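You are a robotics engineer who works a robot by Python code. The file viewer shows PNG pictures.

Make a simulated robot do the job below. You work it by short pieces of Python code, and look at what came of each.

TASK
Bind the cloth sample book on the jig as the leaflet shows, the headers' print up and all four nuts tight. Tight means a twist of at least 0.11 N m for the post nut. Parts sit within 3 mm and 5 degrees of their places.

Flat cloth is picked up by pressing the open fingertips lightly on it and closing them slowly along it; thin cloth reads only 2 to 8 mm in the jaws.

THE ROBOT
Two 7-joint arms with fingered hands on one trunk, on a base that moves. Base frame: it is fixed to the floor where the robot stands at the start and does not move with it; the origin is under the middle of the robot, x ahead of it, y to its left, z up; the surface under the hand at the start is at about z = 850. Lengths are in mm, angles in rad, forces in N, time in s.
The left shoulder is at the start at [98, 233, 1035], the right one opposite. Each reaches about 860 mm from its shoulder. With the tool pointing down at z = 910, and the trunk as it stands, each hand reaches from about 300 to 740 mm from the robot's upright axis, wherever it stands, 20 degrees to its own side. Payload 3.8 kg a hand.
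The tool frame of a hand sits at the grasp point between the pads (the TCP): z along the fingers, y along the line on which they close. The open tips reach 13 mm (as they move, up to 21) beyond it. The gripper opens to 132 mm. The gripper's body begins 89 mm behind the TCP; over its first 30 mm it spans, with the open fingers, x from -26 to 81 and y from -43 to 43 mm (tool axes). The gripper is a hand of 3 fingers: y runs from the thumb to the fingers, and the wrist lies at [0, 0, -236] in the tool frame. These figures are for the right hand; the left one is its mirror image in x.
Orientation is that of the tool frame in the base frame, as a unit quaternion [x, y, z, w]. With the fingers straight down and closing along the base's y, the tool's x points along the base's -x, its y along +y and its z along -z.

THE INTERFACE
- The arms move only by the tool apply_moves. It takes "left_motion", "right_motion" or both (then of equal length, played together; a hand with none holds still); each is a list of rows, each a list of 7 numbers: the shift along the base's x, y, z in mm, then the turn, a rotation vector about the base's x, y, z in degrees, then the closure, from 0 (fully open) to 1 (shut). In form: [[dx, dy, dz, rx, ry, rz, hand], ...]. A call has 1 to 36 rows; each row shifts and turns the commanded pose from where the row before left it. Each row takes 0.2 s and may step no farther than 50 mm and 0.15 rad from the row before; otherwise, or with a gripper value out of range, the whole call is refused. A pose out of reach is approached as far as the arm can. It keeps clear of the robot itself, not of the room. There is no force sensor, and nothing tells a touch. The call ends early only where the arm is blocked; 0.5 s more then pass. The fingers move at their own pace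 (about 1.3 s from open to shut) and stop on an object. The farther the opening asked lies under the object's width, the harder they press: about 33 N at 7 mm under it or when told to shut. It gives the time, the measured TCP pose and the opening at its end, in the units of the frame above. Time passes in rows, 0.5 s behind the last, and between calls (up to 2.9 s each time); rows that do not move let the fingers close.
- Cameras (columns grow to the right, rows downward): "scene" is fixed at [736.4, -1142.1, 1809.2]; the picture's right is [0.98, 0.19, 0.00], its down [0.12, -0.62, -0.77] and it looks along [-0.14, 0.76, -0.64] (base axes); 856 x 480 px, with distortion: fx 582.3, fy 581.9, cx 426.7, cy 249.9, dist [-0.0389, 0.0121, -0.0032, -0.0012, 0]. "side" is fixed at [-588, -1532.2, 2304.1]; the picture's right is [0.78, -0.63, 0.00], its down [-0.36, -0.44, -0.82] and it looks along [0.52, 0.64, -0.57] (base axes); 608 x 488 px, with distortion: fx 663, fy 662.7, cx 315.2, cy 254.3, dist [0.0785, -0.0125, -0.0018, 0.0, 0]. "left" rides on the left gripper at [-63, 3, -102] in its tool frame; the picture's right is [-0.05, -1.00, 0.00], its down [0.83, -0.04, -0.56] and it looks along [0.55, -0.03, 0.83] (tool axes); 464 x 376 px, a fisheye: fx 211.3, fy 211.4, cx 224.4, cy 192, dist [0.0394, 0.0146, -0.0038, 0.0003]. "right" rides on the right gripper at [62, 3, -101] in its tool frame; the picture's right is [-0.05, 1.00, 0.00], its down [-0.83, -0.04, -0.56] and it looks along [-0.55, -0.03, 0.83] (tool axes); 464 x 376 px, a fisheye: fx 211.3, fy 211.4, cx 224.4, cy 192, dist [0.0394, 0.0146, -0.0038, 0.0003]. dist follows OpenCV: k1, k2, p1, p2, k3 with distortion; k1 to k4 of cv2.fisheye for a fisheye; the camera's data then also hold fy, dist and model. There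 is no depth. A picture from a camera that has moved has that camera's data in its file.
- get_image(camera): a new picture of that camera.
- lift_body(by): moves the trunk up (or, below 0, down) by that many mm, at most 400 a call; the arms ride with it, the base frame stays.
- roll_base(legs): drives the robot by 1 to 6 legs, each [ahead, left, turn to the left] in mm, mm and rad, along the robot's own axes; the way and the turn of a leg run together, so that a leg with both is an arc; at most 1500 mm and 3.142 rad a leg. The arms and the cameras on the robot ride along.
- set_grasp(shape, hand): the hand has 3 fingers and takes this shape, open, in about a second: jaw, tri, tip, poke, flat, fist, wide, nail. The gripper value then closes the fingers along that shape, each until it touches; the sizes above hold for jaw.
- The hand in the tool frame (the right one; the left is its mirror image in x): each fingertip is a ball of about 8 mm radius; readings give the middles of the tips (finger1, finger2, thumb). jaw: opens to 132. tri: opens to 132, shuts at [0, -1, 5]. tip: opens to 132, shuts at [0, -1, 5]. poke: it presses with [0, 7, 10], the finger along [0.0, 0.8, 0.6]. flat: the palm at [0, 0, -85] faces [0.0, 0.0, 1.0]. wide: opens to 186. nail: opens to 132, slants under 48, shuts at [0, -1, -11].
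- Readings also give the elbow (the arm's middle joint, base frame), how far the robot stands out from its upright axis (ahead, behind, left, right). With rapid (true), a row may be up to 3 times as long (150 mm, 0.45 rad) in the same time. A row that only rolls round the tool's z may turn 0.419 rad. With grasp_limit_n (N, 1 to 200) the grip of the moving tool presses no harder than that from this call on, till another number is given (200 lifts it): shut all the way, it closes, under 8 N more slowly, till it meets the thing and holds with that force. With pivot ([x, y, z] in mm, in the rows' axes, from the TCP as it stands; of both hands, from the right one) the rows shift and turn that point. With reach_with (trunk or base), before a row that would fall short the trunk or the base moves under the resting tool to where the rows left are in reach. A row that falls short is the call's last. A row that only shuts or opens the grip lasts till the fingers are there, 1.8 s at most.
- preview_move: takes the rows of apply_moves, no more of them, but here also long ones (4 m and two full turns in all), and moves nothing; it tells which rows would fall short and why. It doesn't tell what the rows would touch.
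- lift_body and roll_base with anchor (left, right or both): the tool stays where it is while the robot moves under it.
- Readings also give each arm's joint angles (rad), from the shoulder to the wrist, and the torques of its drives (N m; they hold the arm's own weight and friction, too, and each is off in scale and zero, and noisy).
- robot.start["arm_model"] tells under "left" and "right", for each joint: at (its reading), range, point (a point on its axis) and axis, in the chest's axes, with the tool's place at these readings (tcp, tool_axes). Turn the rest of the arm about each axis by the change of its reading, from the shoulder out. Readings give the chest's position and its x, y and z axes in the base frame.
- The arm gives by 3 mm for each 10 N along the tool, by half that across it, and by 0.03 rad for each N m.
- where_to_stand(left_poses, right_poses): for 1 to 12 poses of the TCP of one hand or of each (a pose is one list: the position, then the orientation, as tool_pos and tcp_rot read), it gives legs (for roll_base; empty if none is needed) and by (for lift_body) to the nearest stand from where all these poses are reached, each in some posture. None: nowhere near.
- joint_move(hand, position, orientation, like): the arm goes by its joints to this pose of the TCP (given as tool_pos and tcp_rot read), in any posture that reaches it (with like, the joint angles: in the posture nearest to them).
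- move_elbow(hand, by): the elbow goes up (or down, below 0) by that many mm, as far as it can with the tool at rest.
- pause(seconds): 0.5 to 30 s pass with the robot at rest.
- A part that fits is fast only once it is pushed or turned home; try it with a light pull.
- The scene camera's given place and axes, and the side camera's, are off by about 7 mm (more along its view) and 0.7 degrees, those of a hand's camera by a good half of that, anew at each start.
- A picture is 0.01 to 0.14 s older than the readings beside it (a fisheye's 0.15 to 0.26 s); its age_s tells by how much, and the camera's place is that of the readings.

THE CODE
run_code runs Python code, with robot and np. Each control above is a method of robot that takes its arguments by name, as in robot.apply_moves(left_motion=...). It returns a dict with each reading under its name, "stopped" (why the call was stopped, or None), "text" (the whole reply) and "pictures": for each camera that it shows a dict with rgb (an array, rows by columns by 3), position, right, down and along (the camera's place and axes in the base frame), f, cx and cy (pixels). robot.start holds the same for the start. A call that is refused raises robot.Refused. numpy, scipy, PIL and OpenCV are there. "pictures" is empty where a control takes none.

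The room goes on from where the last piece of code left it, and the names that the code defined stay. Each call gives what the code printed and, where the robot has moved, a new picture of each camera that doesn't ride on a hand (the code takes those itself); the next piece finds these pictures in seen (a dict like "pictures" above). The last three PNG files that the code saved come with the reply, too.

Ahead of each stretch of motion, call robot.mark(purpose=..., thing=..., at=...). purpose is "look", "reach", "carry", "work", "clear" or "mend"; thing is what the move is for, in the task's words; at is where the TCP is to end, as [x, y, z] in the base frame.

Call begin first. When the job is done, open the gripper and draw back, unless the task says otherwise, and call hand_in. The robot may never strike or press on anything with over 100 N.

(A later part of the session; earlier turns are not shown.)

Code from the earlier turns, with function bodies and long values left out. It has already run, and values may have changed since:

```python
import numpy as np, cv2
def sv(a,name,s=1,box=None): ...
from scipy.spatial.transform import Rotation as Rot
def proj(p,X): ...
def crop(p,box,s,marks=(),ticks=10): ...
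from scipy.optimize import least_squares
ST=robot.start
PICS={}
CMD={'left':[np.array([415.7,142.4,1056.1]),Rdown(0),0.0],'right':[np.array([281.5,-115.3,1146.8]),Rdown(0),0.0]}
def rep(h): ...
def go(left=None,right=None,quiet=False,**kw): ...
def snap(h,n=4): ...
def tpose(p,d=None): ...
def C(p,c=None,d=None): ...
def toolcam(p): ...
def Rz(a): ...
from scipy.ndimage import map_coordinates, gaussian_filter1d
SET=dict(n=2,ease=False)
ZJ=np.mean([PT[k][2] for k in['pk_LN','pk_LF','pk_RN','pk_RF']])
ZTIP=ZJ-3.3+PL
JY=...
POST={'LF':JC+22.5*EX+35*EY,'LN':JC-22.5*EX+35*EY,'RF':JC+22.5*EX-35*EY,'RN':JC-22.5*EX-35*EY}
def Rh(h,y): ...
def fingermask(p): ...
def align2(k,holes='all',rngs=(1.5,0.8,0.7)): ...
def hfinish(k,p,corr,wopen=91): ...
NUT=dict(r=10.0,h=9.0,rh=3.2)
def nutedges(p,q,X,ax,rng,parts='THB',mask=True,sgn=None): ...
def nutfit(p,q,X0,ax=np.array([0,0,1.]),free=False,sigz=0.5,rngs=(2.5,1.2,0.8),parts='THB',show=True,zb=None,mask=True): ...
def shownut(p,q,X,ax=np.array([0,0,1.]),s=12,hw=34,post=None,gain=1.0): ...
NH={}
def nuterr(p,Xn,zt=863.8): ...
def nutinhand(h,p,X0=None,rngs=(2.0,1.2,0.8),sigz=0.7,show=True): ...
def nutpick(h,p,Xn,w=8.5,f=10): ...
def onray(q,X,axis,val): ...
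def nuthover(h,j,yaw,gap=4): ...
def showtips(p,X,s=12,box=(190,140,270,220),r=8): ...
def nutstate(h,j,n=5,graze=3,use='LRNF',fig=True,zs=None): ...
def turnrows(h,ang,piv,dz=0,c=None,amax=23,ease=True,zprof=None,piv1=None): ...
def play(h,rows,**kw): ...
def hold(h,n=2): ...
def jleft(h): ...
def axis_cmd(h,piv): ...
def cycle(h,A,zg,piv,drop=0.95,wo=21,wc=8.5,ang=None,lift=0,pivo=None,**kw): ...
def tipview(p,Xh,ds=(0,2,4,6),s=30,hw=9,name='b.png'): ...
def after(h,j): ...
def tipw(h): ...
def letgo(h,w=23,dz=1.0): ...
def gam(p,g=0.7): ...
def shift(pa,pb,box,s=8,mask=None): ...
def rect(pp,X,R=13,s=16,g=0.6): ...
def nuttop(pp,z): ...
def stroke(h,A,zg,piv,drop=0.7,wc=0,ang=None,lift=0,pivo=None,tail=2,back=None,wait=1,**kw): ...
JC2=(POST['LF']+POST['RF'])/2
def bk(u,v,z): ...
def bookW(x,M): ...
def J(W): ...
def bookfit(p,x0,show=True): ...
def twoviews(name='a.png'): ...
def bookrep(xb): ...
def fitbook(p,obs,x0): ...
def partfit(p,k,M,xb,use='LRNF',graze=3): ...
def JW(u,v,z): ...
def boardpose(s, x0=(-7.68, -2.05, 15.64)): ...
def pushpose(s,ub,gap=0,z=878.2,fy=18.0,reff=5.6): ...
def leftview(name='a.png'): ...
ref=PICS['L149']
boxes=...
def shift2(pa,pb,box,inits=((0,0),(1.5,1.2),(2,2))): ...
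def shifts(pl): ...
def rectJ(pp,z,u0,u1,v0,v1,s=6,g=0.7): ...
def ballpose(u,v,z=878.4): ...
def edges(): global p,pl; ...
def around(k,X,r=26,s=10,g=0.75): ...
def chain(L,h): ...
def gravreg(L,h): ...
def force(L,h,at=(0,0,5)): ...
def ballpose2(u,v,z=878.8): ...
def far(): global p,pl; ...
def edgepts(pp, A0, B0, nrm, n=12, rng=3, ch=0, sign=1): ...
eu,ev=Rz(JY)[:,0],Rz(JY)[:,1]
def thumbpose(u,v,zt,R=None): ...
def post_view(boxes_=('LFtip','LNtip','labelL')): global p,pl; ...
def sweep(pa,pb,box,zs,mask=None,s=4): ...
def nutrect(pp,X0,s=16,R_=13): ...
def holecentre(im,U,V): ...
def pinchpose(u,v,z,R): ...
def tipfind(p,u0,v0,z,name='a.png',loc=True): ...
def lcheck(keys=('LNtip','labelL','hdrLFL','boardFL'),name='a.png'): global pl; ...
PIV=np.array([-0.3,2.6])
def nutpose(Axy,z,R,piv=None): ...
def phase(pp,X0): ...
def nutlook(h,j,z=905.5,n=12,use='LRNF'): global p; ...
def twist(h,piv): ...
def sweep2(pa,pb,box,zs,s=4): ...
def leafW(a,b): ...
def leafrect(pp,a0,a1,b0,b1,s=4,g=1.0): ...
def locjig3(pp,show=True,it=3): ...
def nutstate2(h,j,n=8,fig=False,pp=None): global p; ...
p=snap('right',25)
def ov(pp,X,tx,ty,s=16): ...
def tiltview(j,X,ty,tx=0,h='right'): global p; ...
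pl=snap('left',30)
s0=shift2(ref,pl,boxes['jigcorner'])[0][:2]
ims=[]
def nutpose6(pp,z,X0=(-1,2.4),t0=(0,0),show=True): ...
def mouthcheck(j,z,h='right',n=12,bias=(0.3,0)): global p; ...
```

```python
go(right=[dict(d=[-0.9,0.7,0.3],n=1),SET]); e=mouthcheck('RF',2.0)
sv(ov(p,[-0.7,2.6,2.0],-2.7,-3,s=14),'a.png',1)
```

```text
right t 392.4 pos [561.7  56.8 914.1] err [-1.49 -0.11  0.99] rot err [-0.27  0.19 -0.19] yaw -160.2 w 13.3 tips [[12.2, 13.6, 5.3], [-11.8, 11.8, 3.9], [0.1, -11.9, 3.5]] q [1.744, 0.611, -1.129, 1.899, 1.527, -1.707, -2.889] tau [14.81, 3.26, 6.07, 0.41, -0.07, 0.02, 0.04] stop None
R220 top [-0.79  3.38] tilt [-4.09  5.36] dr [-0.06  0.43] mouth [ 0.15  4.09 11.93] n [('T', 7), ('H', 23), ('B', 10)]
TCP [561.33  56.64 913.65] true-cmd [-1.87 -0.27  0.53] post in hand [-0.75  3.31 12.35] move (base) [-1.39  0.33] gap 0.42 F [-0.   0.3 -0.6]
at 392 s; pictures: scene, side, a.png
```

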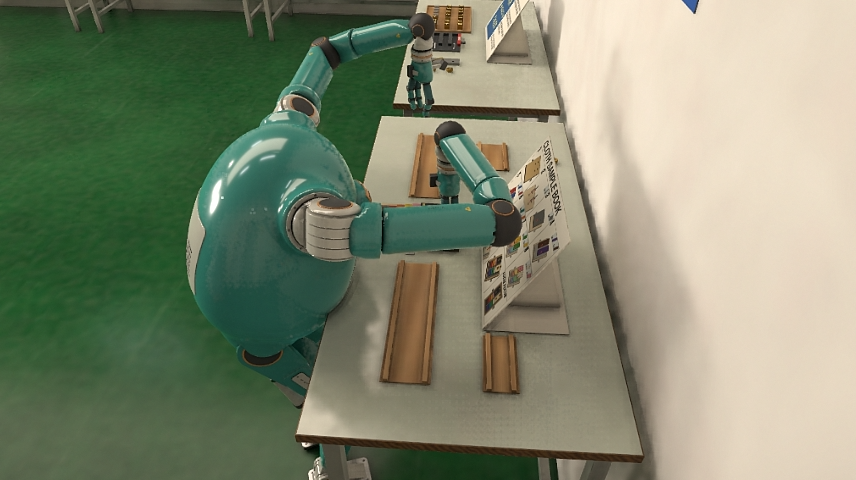

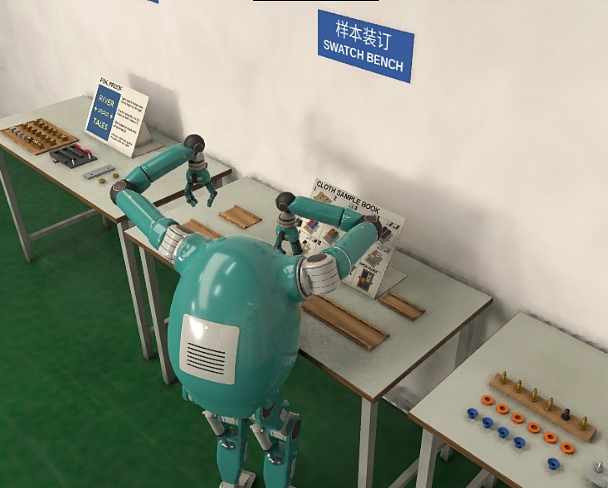

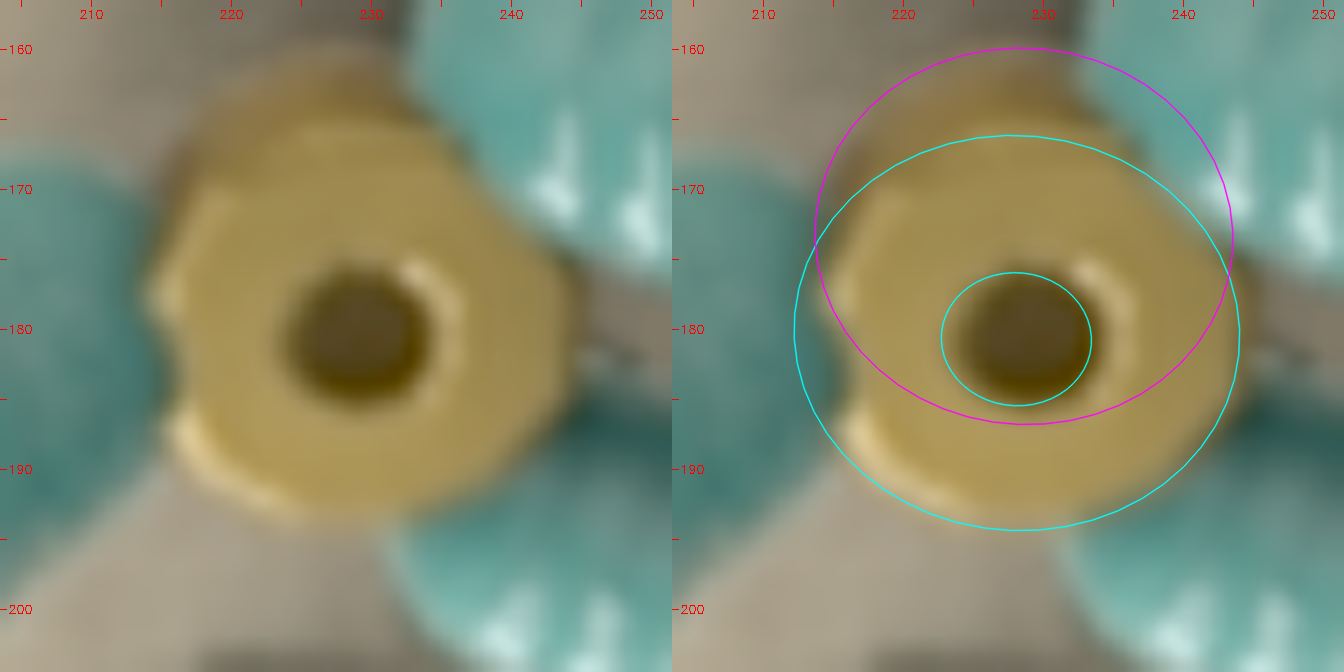

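```python
go(right=[dict(d=[0,0,1.7],n=1),SET]); e=mouthcheck('RF',2.5)
sv(np.vstack([ov(p,[-1.0,2.6,2.5],0,0,s=14),ov(PICS['R214'],[-1.0,2.6,2.5],0,0,s=14)]),'a.png',1)
```

```text
right t 393.1 pos [562.   56.3 913.8] err [-1.19 -0.61 -1.01] rot err [-0.27  0.19 -0.19] yaw -160.2 w 12.9 tips [[12.2, 13.6, 5.3], [-11.8, 11.8, 3.9], [-0.2, -12.7, 2.7]] q [1.745, 0.611, -1.127, 1.899, 1.529, -1.709, -2.887] tau [15.05, 3.5, 6.16, 0.47, -0.01, -0.06, 0.04] stop None
R221 top [-1.04  2.98] tilt [-3.22  5.17] dr [-0.12  0.36] mouth [-0.14  3.54 12.44] n [('T', 8), ('H', 24), ('B', 9)]
TCP [561.29  56.8  914.47] true-cmd [-1.91 -0.11 -0.35] post in hand [-0.76  3.48 13.17] move (base) [-0.88 -0.25] gap 0.72 F [-0.1 -0.1  0.1]
at 393 s; pictures: scene, side, a.png
```

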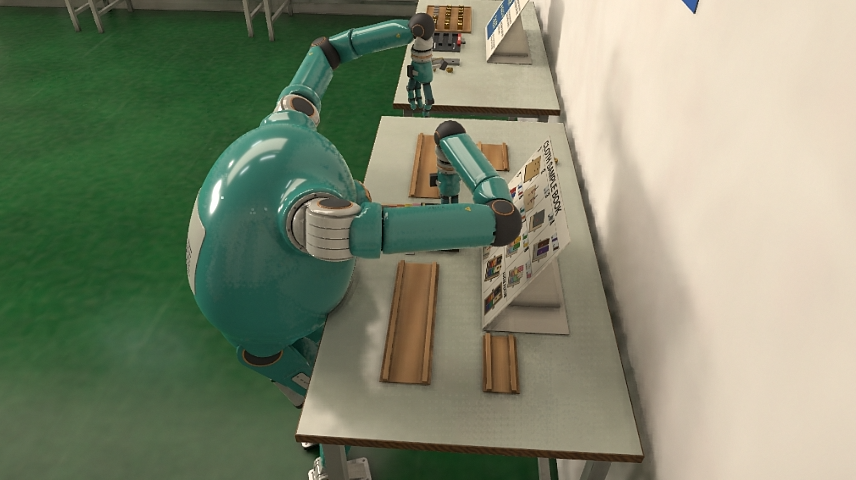

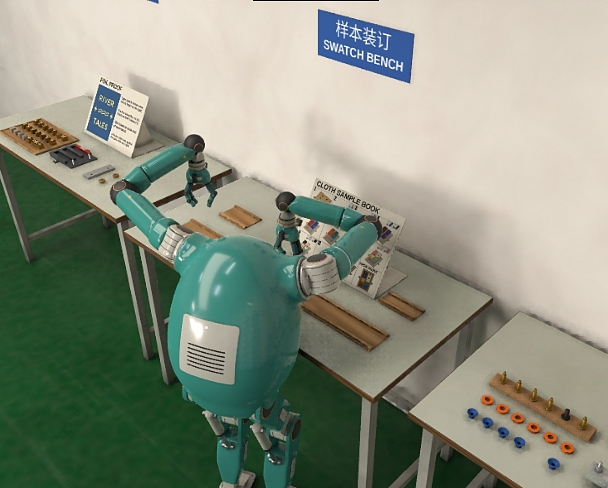

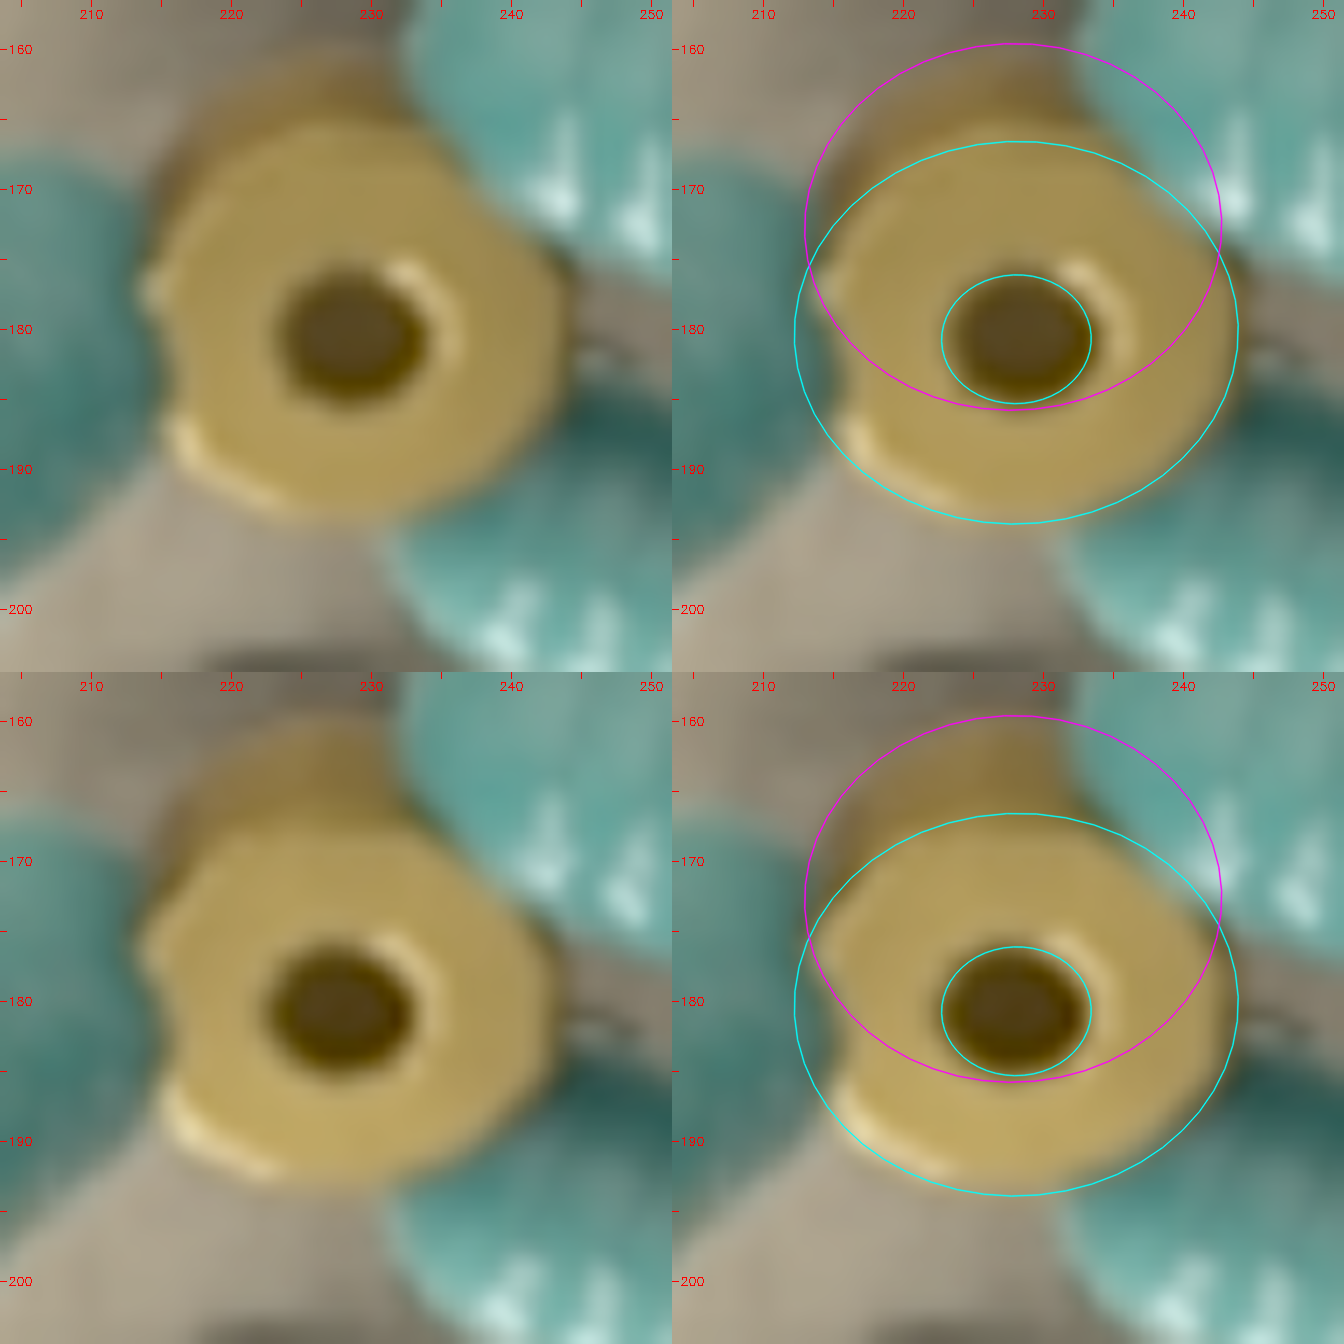

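```python
go(right=[dict(d=[0.3,-0.2,-1.4],n=1),dict(d=[0,0,-2.4],n=2),SET]); e=mouthcheck('RF',2.5)
sv(np.vstack([ov(p,[-1.0,2.6,2.5],0,0,s=14),ov(PICS['R221'],[-1.0,2.6,2.5],0,0,s=14)]),'a.png',1)
```

```text
right t 394.2 pos [562.3  55.8 913.4] err [-1.19 -0.91  2.39] rot err [-0.25  0.07 -0.19] yaw -160.2 w 13.2 tips [[12.2, 13.6, 5.3], [-11.8, 11.8, 3.9], [-0.2, -12.7, 2.7]] q [1.742, 0.609, -1.131, 1.899, 1.525, -1.707, -2.889] tau [13.55, 2.46, 4.81, 0.24, 0.0, -0.01, 0.04] stop None
R222 top [-1.33  2.69] tilt [-1.79 -2.96] dr [0.31 0.23] mouth [-1.85  3.01 12.48] n [('T', 8), ('H', 24), ('B', 11)]
TCP [561.5   56.94 912.82] true-cmd [-1.99  0.23  1.81] post in hand [-1.03  3.54 11.52] move (base) [ 0.67 -0.32] gap -0.96 F [-0.2  0.1 -4.3]
at 394 s; pictures: scene, side, a.png
```

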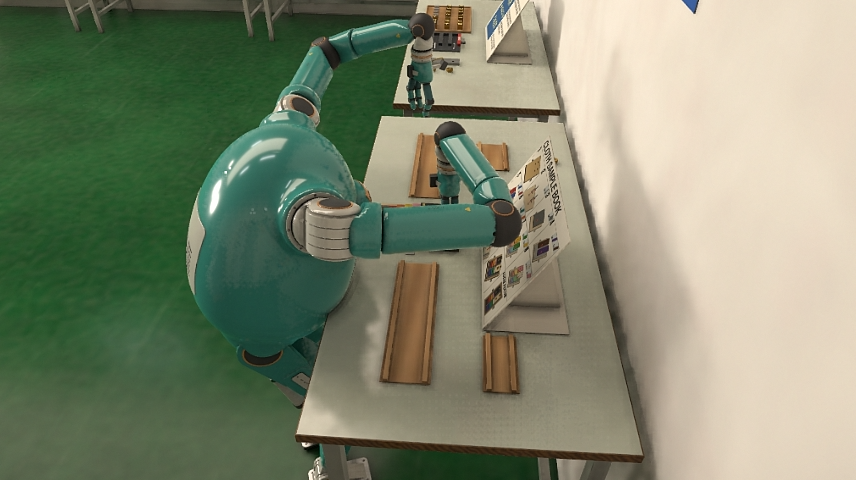

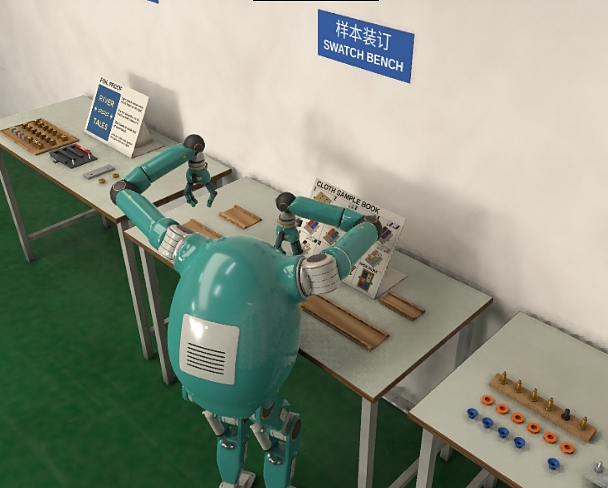

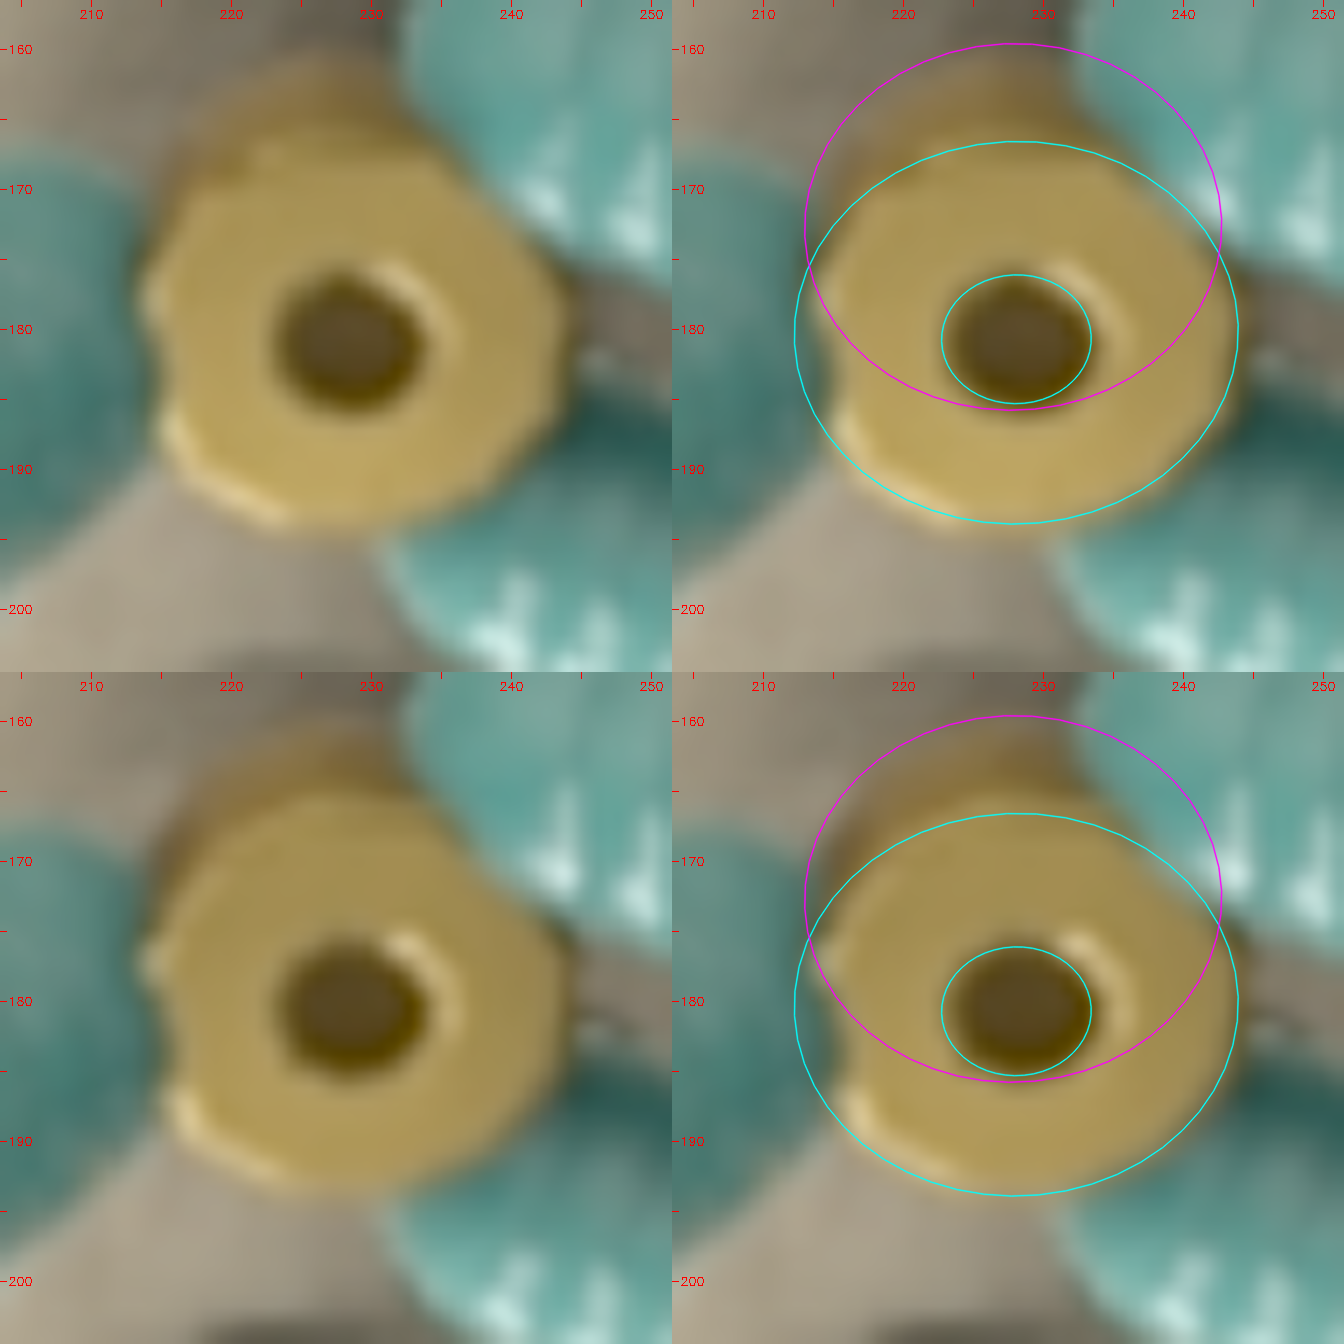

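```python
def patch(pp,z,box,s=5):
    u0,u1,v0,v1=box; U,V=np.meshgrid(np.arange(u0,u1,1/s),np.arange(v0,v1,1/s)); Pw=JC2+np.stack([U,V,0*U],-1)@Rz(JY).T; Pw[...,2]=z; return Pw.reshape(-1,3)
def wshift(pa,pb,z,box):
    Pw=patch(pa,z,box); g=lambda pp,X:map_coordinates(pp['rgb'].astype(float).mean(2),proj(C(pp),X)[:,::-1].T,order=1); a=g(pa,Pw)
    so=least_squares(lambda x:a-(g(pb,Pw+x[0]*eu+x[1]*ev)*x[2]+x[3]),[0.01,0.01,1,0],diff_step=1e-2,x_scale=[1,1,.1,10],loss='soft_l1',f_scale=4); return so.x[:2].round(2)
for k in('R213','R216','R217','R219','R220','R221','R222'):
    print(k,'hdr far-left corner',wshift(PICS['R214'],PICS[k],892,(7,16,-13,-3)),'letters',wshift(PICS['R214'],PICS[k],892,(-70,-58,-27,-10)),'L hdr',wshift(PICS['R214'],PICS[k],892,(7,16,3,13)),'jig',wshift(PICS['R214'],PICS[k],ZJ,(32,42,-95,-85)))
sv(np.hstack([rectJ(PICS[k],892,-20,24,-66,0,s=12) for k in('R214','R221','R222')]),'a.png',1)
```

```text
R213 hdr far-left corner [-0.09  0.07] letters [0.17 0.02] L hdr [-0.09 -0.08] jig [-0.02  0.  ]
R216 hdr far-left corner [-0.19 -0.02] letters [0.28 0.02] L hdr [-0.04  0.01] jig [-0.1  -0.05]
R217 hdr far-left corner [-0.05 -0.09] letters [-0.11 -0.01] L hdr [-0.04 -0.27] jig [-0.23 -0.03]
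R219 hdr far-left corner [-0.01 -0.04] letters [ 0.17 -0.01] L hdr [-0.01 -0.12] jig [-0.13  0.04]
R220 hdr far-left corner [ 0.18 -0.13] letters [0.18 0.06] L hdr [-0.11 -0.  ] jig [ 0.02 -0.03]
R221 hdr far-left corner [ 0.2  -0.01] letters [0.29 0.09] L hdr [-0.02  0.14] jig [-0.08  0.03]
R222 hdr far-left corner [ 0.17 -0.08] letters [0.02 0.1 ] L hdr [0.03 0.18] jig [-0.09  0.15]
at 394 s; pictures: a.png
```

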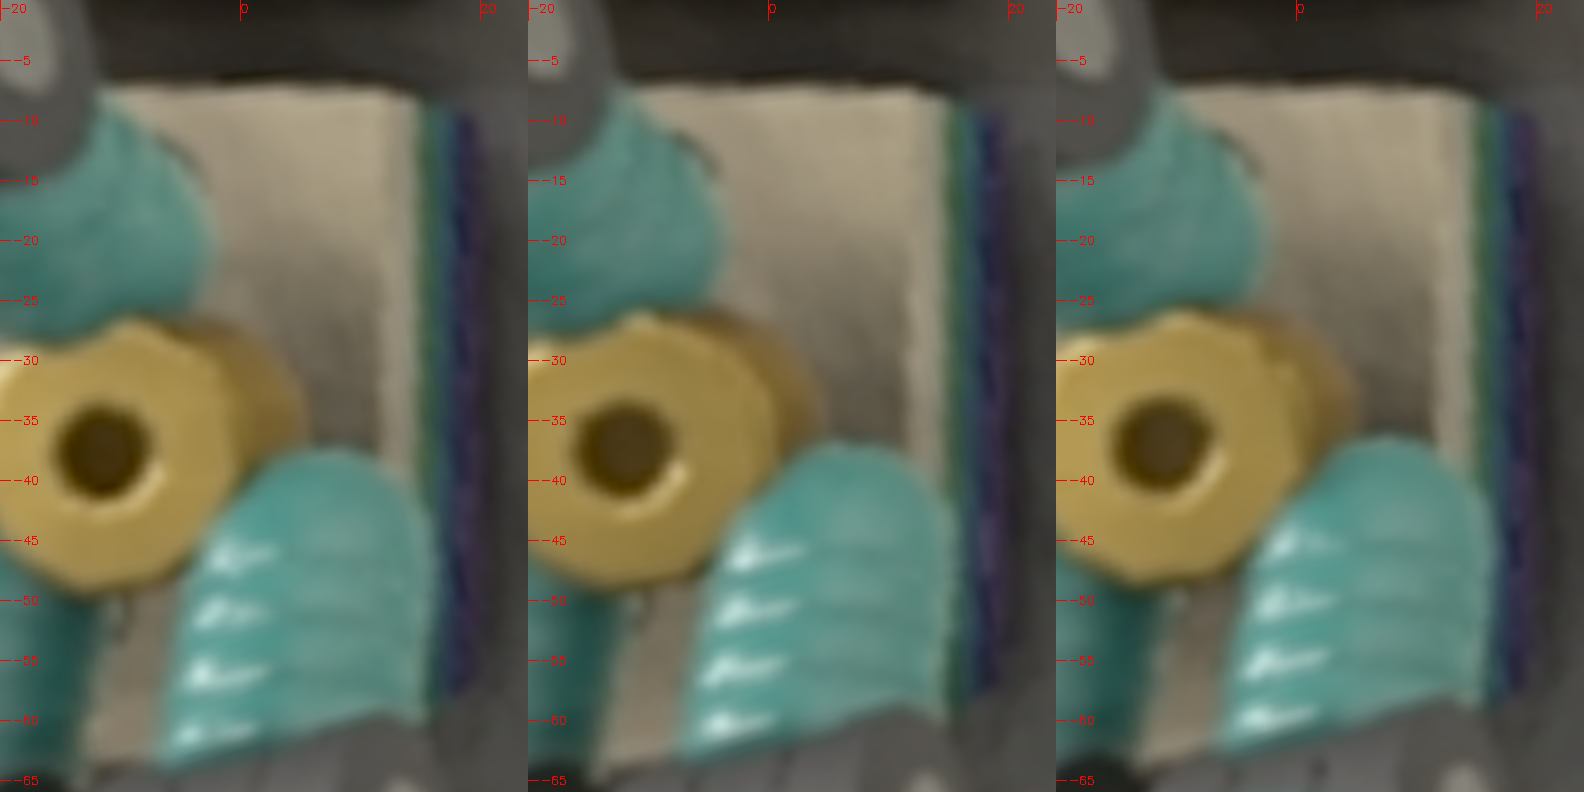

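```python
go(right=[dict(d=[0,0,3.6],n=2),dict(d=[-1.0,-0.6,0.0],n=1),SET]); e=mouthcheck('RF',2.2)
sv(np.vstack([ov(p,[-1.0,2.6,2.2],0,0,s=14)]),'a.png',1)
```

```text
right t 395.3 pos [561.1  57.6 914.6] err [-1.39  1.49 -0.01] rot err [-0.25  0.07 -0.19] yaw -160.2 w 13.1 tips [[12.2, 13.6, 5.3], [-11.8, 11.8, 3.9], [-0.2, -12.7, 2.7]] q [1.745, 0.607, -1.129, 1.897, 1.529, -1.709, -2.885] tau [14.7, 2.94, 6.14, 0.3, -0.02, -0.09, 0.02] stop None
R223 top [-0.88  2.78] tilt [-4.36  4.58] dr [-0.07  0.36] mouth [-0.08  3.54 12.14] n [('T', 8), ('H', 25), ('B', 9)]
TCP [560.44  57.53 914.51] true-cmd [-2.06  1.41 -0.1 ] post in hand [-0.21  4.45 13.22] move (base) [-0.1 -1. ] gap 1.08 F [ 0.  -0.1 -0.2]
at 395 s; pictures: scene, side, a.png
```

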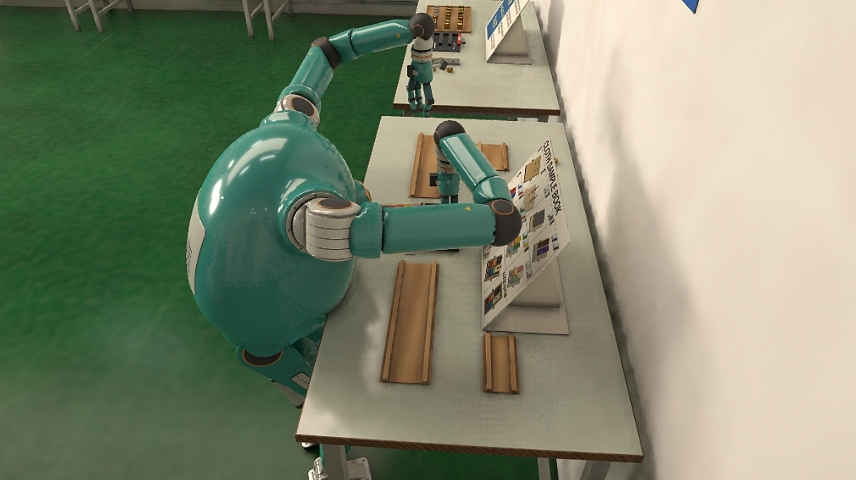

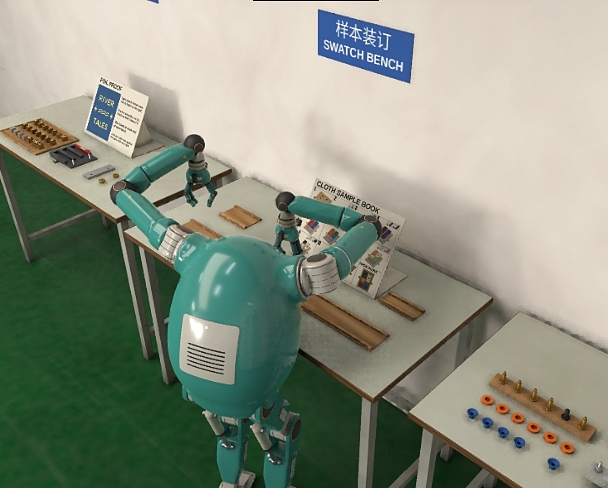

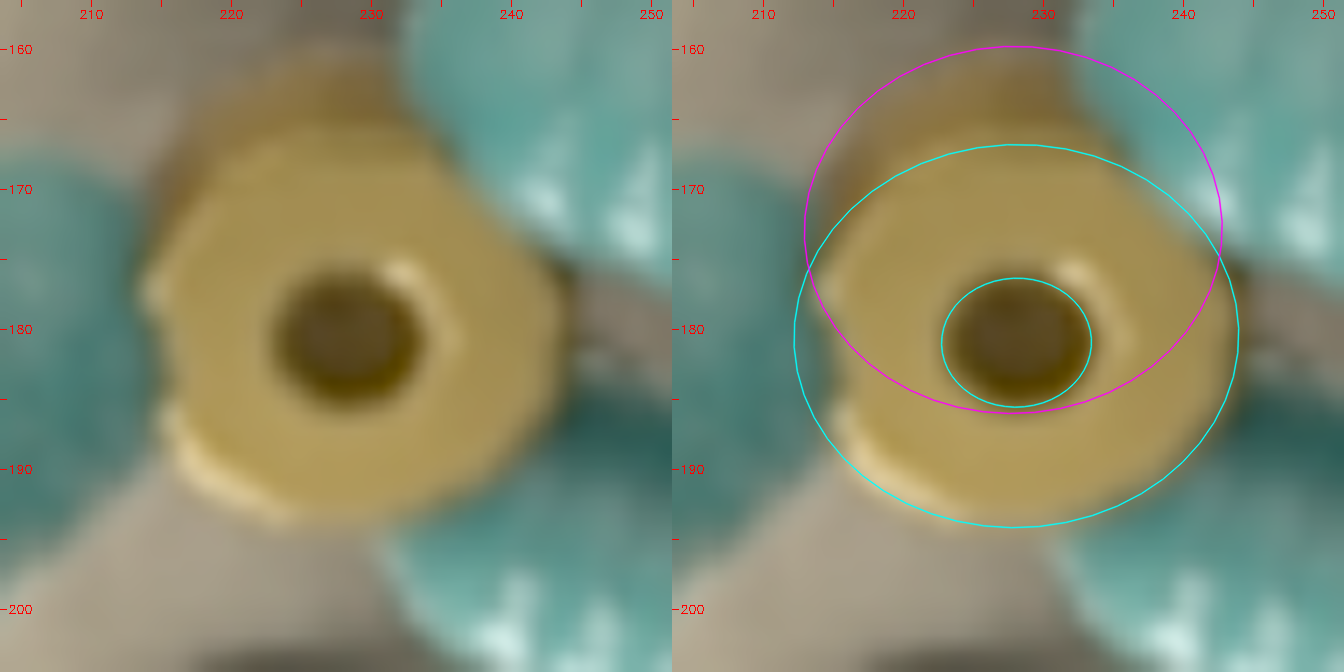

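```python
go(right=[dict(d=[0.0,-0.9,-0.3],n=1),SET]); e=mouthcheck('RF',2.2)
```

```text
right t 396.0 pos [561.3  56.3 914.3] err [-1.19  1.09 -0.01] rot err [-0.27  0.19 -0.19] yaw -160.2 w 13.2 tips [[12.2, 13.6, 5.3], [-11.8, 11.8, 3.9], [-0.2, -12.7, 2.7]] q [1.744, 0.611, -1.127, 1.904, 1.529, -1.71, -2.883] tau [14.65, 3.48, 6.19, 0.35, 0.0, -0.06, 0.03] stop None
R224 top [-0.88  2.6 ] tilt [-0.89 -3.82] dr [0.25 0.21] mouth [-1.55  2.76 12.18] n [('T', 8), ('H', 26), ('B', 12)]
TCP [560.48  55.95 914.47] true-cmd [-2.02  0.74  0.15] post in hand [ 0.29  2.95 13.16] move (base) [1.52 0.34] gap 0.99 F [-0.1 -0.1 -0. ]
at 396 s; pictures: scene, side
```

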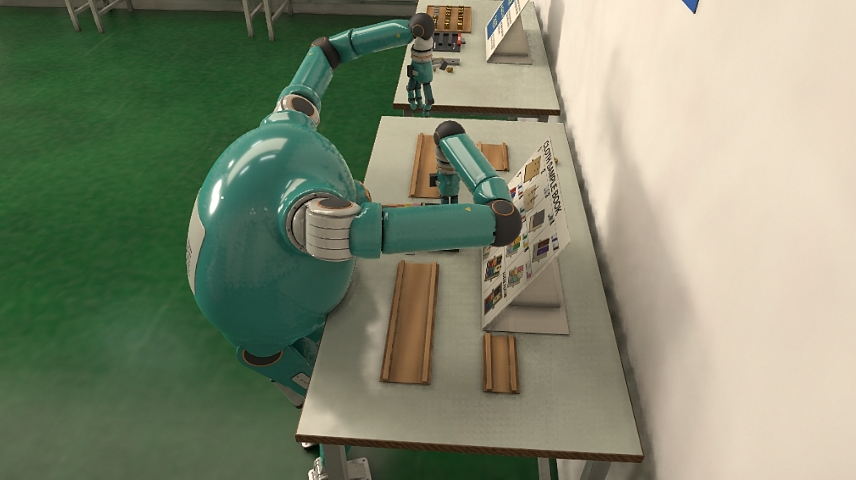

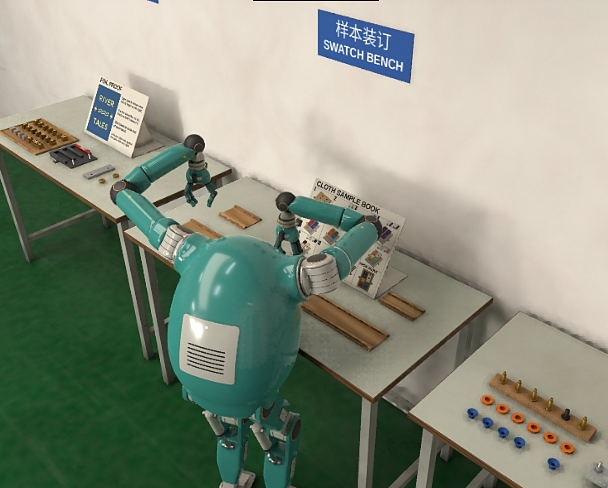

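```python
def prof(pp):
    im=pp['rgb'].astype(float); yy=np.arange(152,202,0.1); 
    col=np.mean([[map_coordinates(im[...,c],[yy,0*yy+x],order=3) for c in range(3)] for x in(225.5,226.5,227.5,228.5)],0).T
    sat=(col[:,0]-col[:,2])/(col.sum(1)+10); return yy,col,sat
import matplotlib; matplotlib.use('Agg'); import matplotlib.pyplot as plt
fig,ax=plt.subplots(2,1,figsize=(16,11))
for k in('R130','R131','R214','R216','R221','R222','R223','R224'):
    yy,col,sat=prof(PICS[k]); ax[0].plot(yy,col[:,0],label=k); ax[1].plot(yy,sat,label=k)
ax[0].legend(); [a.grid() for a in ax]; [a.set_xticks(np.arange(152,202,2)) for a in ax]; plt.tight_layout(); plt.savefig('a.png',dpi=100)
sv(np.hstack([crop(gam(PICS[k],0.6),(208,156,248,200),10,ticks=10) for k in('R131','R214','R223','R224')]),'b.png',1)
```

```text
Traceback (most recent call last):
  File "code227", line 5, in <module>
    import matplotlib; matplotlib.use('Agg'); import matplotlib.pyplot as plt
    ^^^^^^^^^^^^^^^^^
ModuleNotFoundError: No module named 'matplotlib'
at 396 s; pictures: none, as the robot has not moved
```

```python
import inspect
mouthcheck('RF',2.2)
sv(gam(p,0.8)['rgb'],'b.png',2)
print(NUT, NH, PIV)
```

```text
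R225 top [-0.9   2.61] tilt [-1.91 -3.55] dr [0.34 0.22] mouth [-1.52  2.95 12.18] n [('T', 8), ('H', 25), ('B', 12)]
TCP [560.43  55.95 914.52] true-cmd [-2.07  0.74  0.21] post in hand [ 0.34  2.97 13.22] move (base) [1.47 0.5 ] gap 1.04 F [-0.1 -0.1 -0. ]
{'r': 9.95, 'h': 10.0, 'rh': 3.35} {'right': array([-1. ,  2.5,  2.5])} [-0.3  2.6]
at 396 s; pictures: b.png
```

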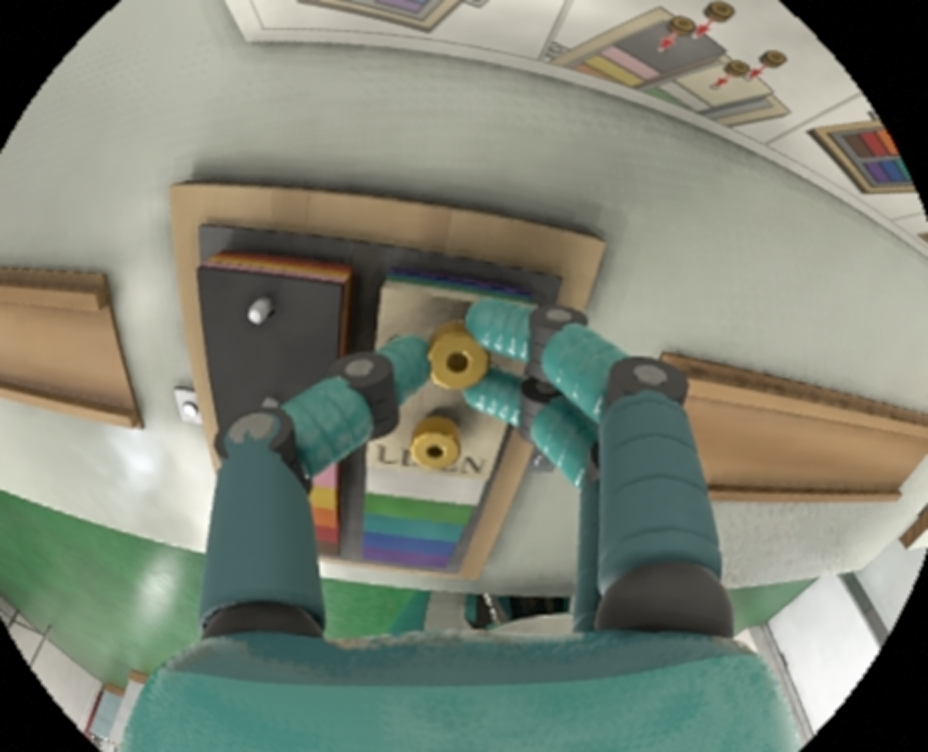

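```python
print(ST['clock'], CMD['right'][0])
robot.mark(purpose='carry',thing='nut 2 onto the far right post',at=[560.5,56,911])
c=float(CMD['right'][2])
r=play('right',[[0,0,-1.2,0,0,0,c],[0,0,-1.2,0,0,0,c],[0,0,-1.1,0,0,0,c]]+hold('right',1))
mouthcheck('RF',2.2)
print(tipw('right'),ST['right_fingertips'])
sv(gam(p,0.8)['rgb'],'b.png',2)
```

```text
396.0 [562.49  55.21 914.31]
R226 top [-0.9  2.7] tilt [-5.68  4.46] dr [-0.03  0.37] mouth [-0.13  3.69 12.12] n [('T', 8), ('H', 25), ('B', 11)]
TCP [559.71  55.74 911.87] true-cmd [-2.79  0.52  1.06] post in hand [ 1.08  3.02 10.56] move (base) [0.62 0.94] gap -1.56 F [ 0.   0.1 -0.7]
9.4 [[12.2, 13.6, 5.3], [-11.8, 11.8, 3.9], [-0.2, -12.7, 2.7]]
at 397 s; pictures: scene, side, b.png
```

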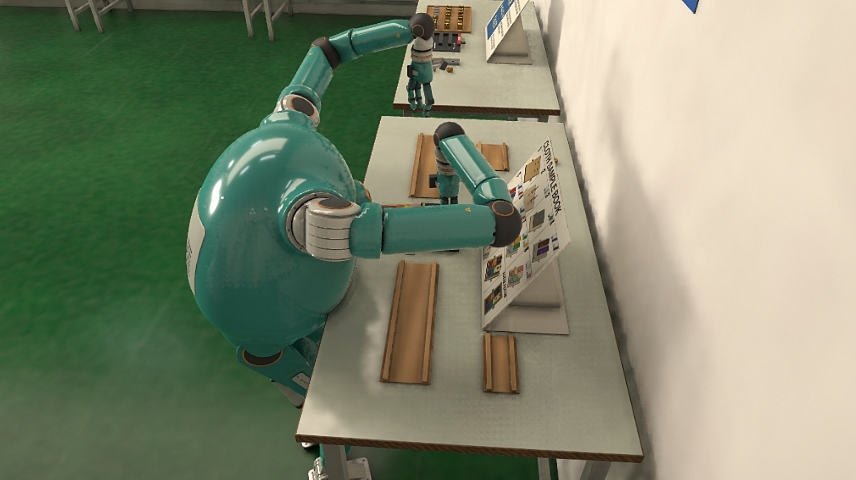

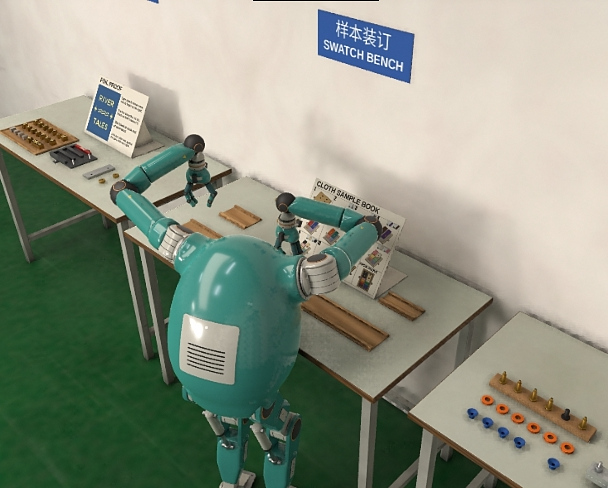

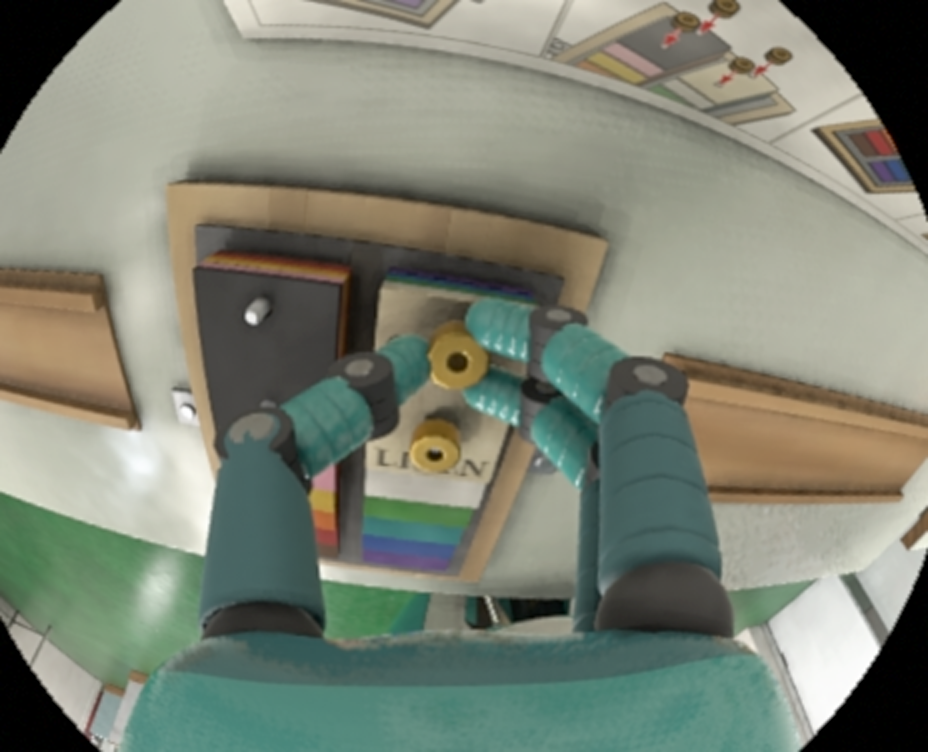

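```python
r=play('right',[[0.2,0,-1.2,0,0,0,c],[0.2,0,-1.2,0,0,0,c]]+hold('right',1))
mouthcheck('RF',2.2)
print(tipw('right'),ST['right_fingertips'])
nutstate2('right','RF',pp=p,fig=True)
```

```text
R227 top [-1.09  2.66] tilt [-4.05 -1.44] dr [0.52 0.22] mouth [-1.34  3.37 12.17] n [('T', 6), ('H', 25), ('B', 10)]
TCP [560.48  55.85 909.93] true-cmd [-2.41  0.64  1.52] post in hand [0.3  2.87 8.62] move (base) [1.1  0.92] gap -3.55 F [ 1.2  0.5 -0.8]
8.9 [[12.7, 12.7, 4.8], [-11.8, 11.8, 3.9], [-0.2, -12.7, 2.7]]
  locjig3 R227 d [-0.88 -0.47  0.93] [-0.01  0.01 -0.03] n LRFN [np.int64(41), np.int64(27), np.int64(58), np.int64(0)] res px 0.13 TCP [560.48  55.85 909.93]
  true-cmd [-2.41  0.64  1.52] tilt [-0.18 -0.2 ] | nut in hand [-1.27  2.64  2.5 ] nut-post [-1.53 -0.29] bottom-tip -3.87 | if on post: top 910.01 side 0.23 F [ 1.2  0.5 -0.8]
at 398 s; pictures: scene, side, a.png
```

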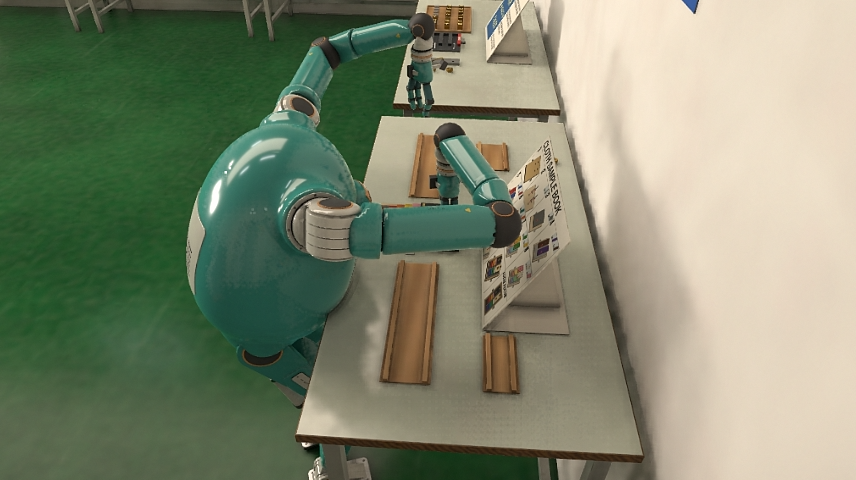

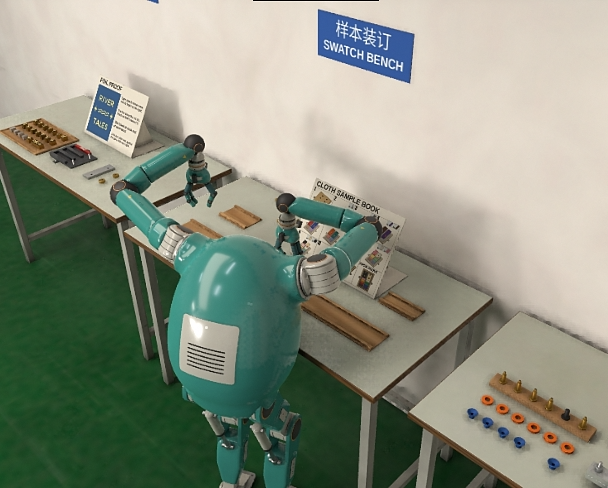

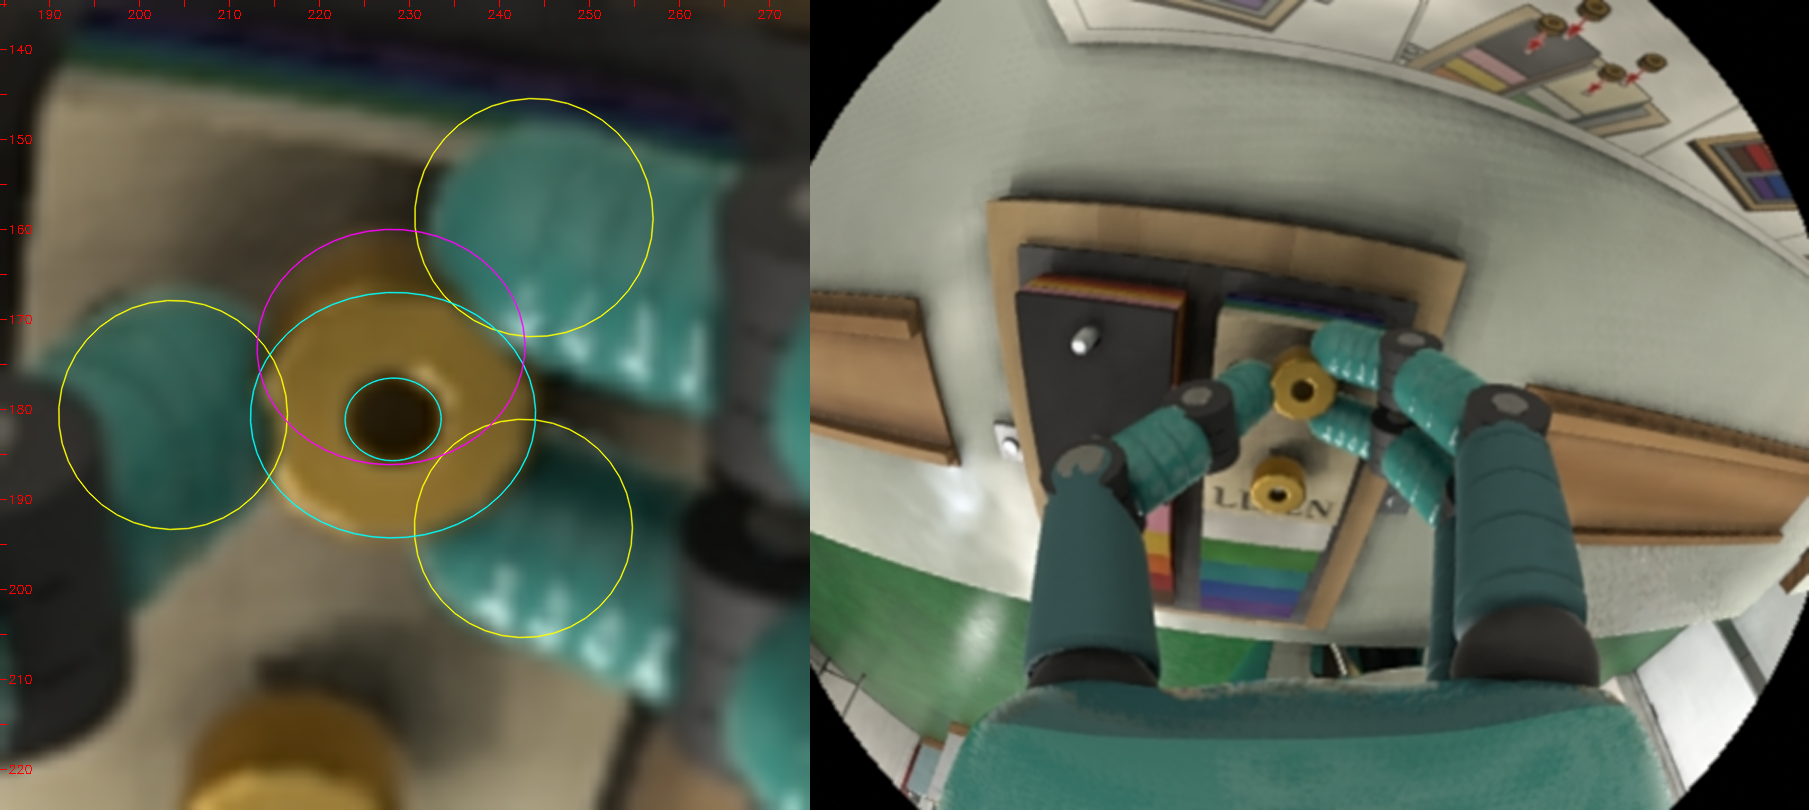

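```python
h='right'; PIV2=np.array([-0.9,2.6])
print(POST['RF'], jleft(h))
robot.mark(purpose='work',thing='nut 2: screw it down the far right post',at=[561,54,909])
ang=jleft(h)[0]-1
rows=turnrows(h,-ang,PIV2,dz=-0.9)
rows[0][0]+=0.4; rows[0][1]+=0.15; rows[1][0]+=0.3; rows[1][1]+=0.1
rows+=hold(h,1)
r=play(h,rows)
rep(h)
print('cmd axis',(CMD[h][0]+CMD[h][1]@np.r_[PIV2,0])[:2])
twist(h,PIV2)
nutstate2(h,'RF',fig=True); print(tipw(h))
```

```text
[561.7   53.21 864.06] (np.float64(331.5706760422074), np.float64(0.7448451336700646))
right t 401.2 pos [561.   54.2 908.3] err [-1.25 -0.89  0.79] rot err [-0.46  0.17 -0.14] yaw -130.7 w 13.3 tips [[11.7, 12.7, 4.4], [-12.9, 10.7, 4.1], [0.0, -13.8, 2.3]] q [1.719, 0.604, -1.122, 1.904, 1.51, -1.717, 2.882] tau [14.73, 3.16, 6.37, -0.25, -0.42, -0.21, 0.08] stop None
cmd axis [563.64  52.71]
  F tool [ 1.4  1.  -0.4] twist(cw+) 0.045
  locjig3 R228 d [-0.62  0.41 -0.56] [0.   0.   2.62] n LRFN [np.int64(46), np.int64(31), np.int64(58), np.int64(0)] res px 0.11 TCP [560.19  54.79 907.88]
  true-cmd [-2.06 -0.3   0.37] tilt [-0.19 -0.42] | nut in hand [-1.52  1.67  2.5 ] nut-post [-1.15 -0.67] bottom-tip -5.92 | if on post: top 907.45 side 0.45 F [1.7 0.4 0.4]
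9.5
at 401 s; pictures: scene, side, a.png
```

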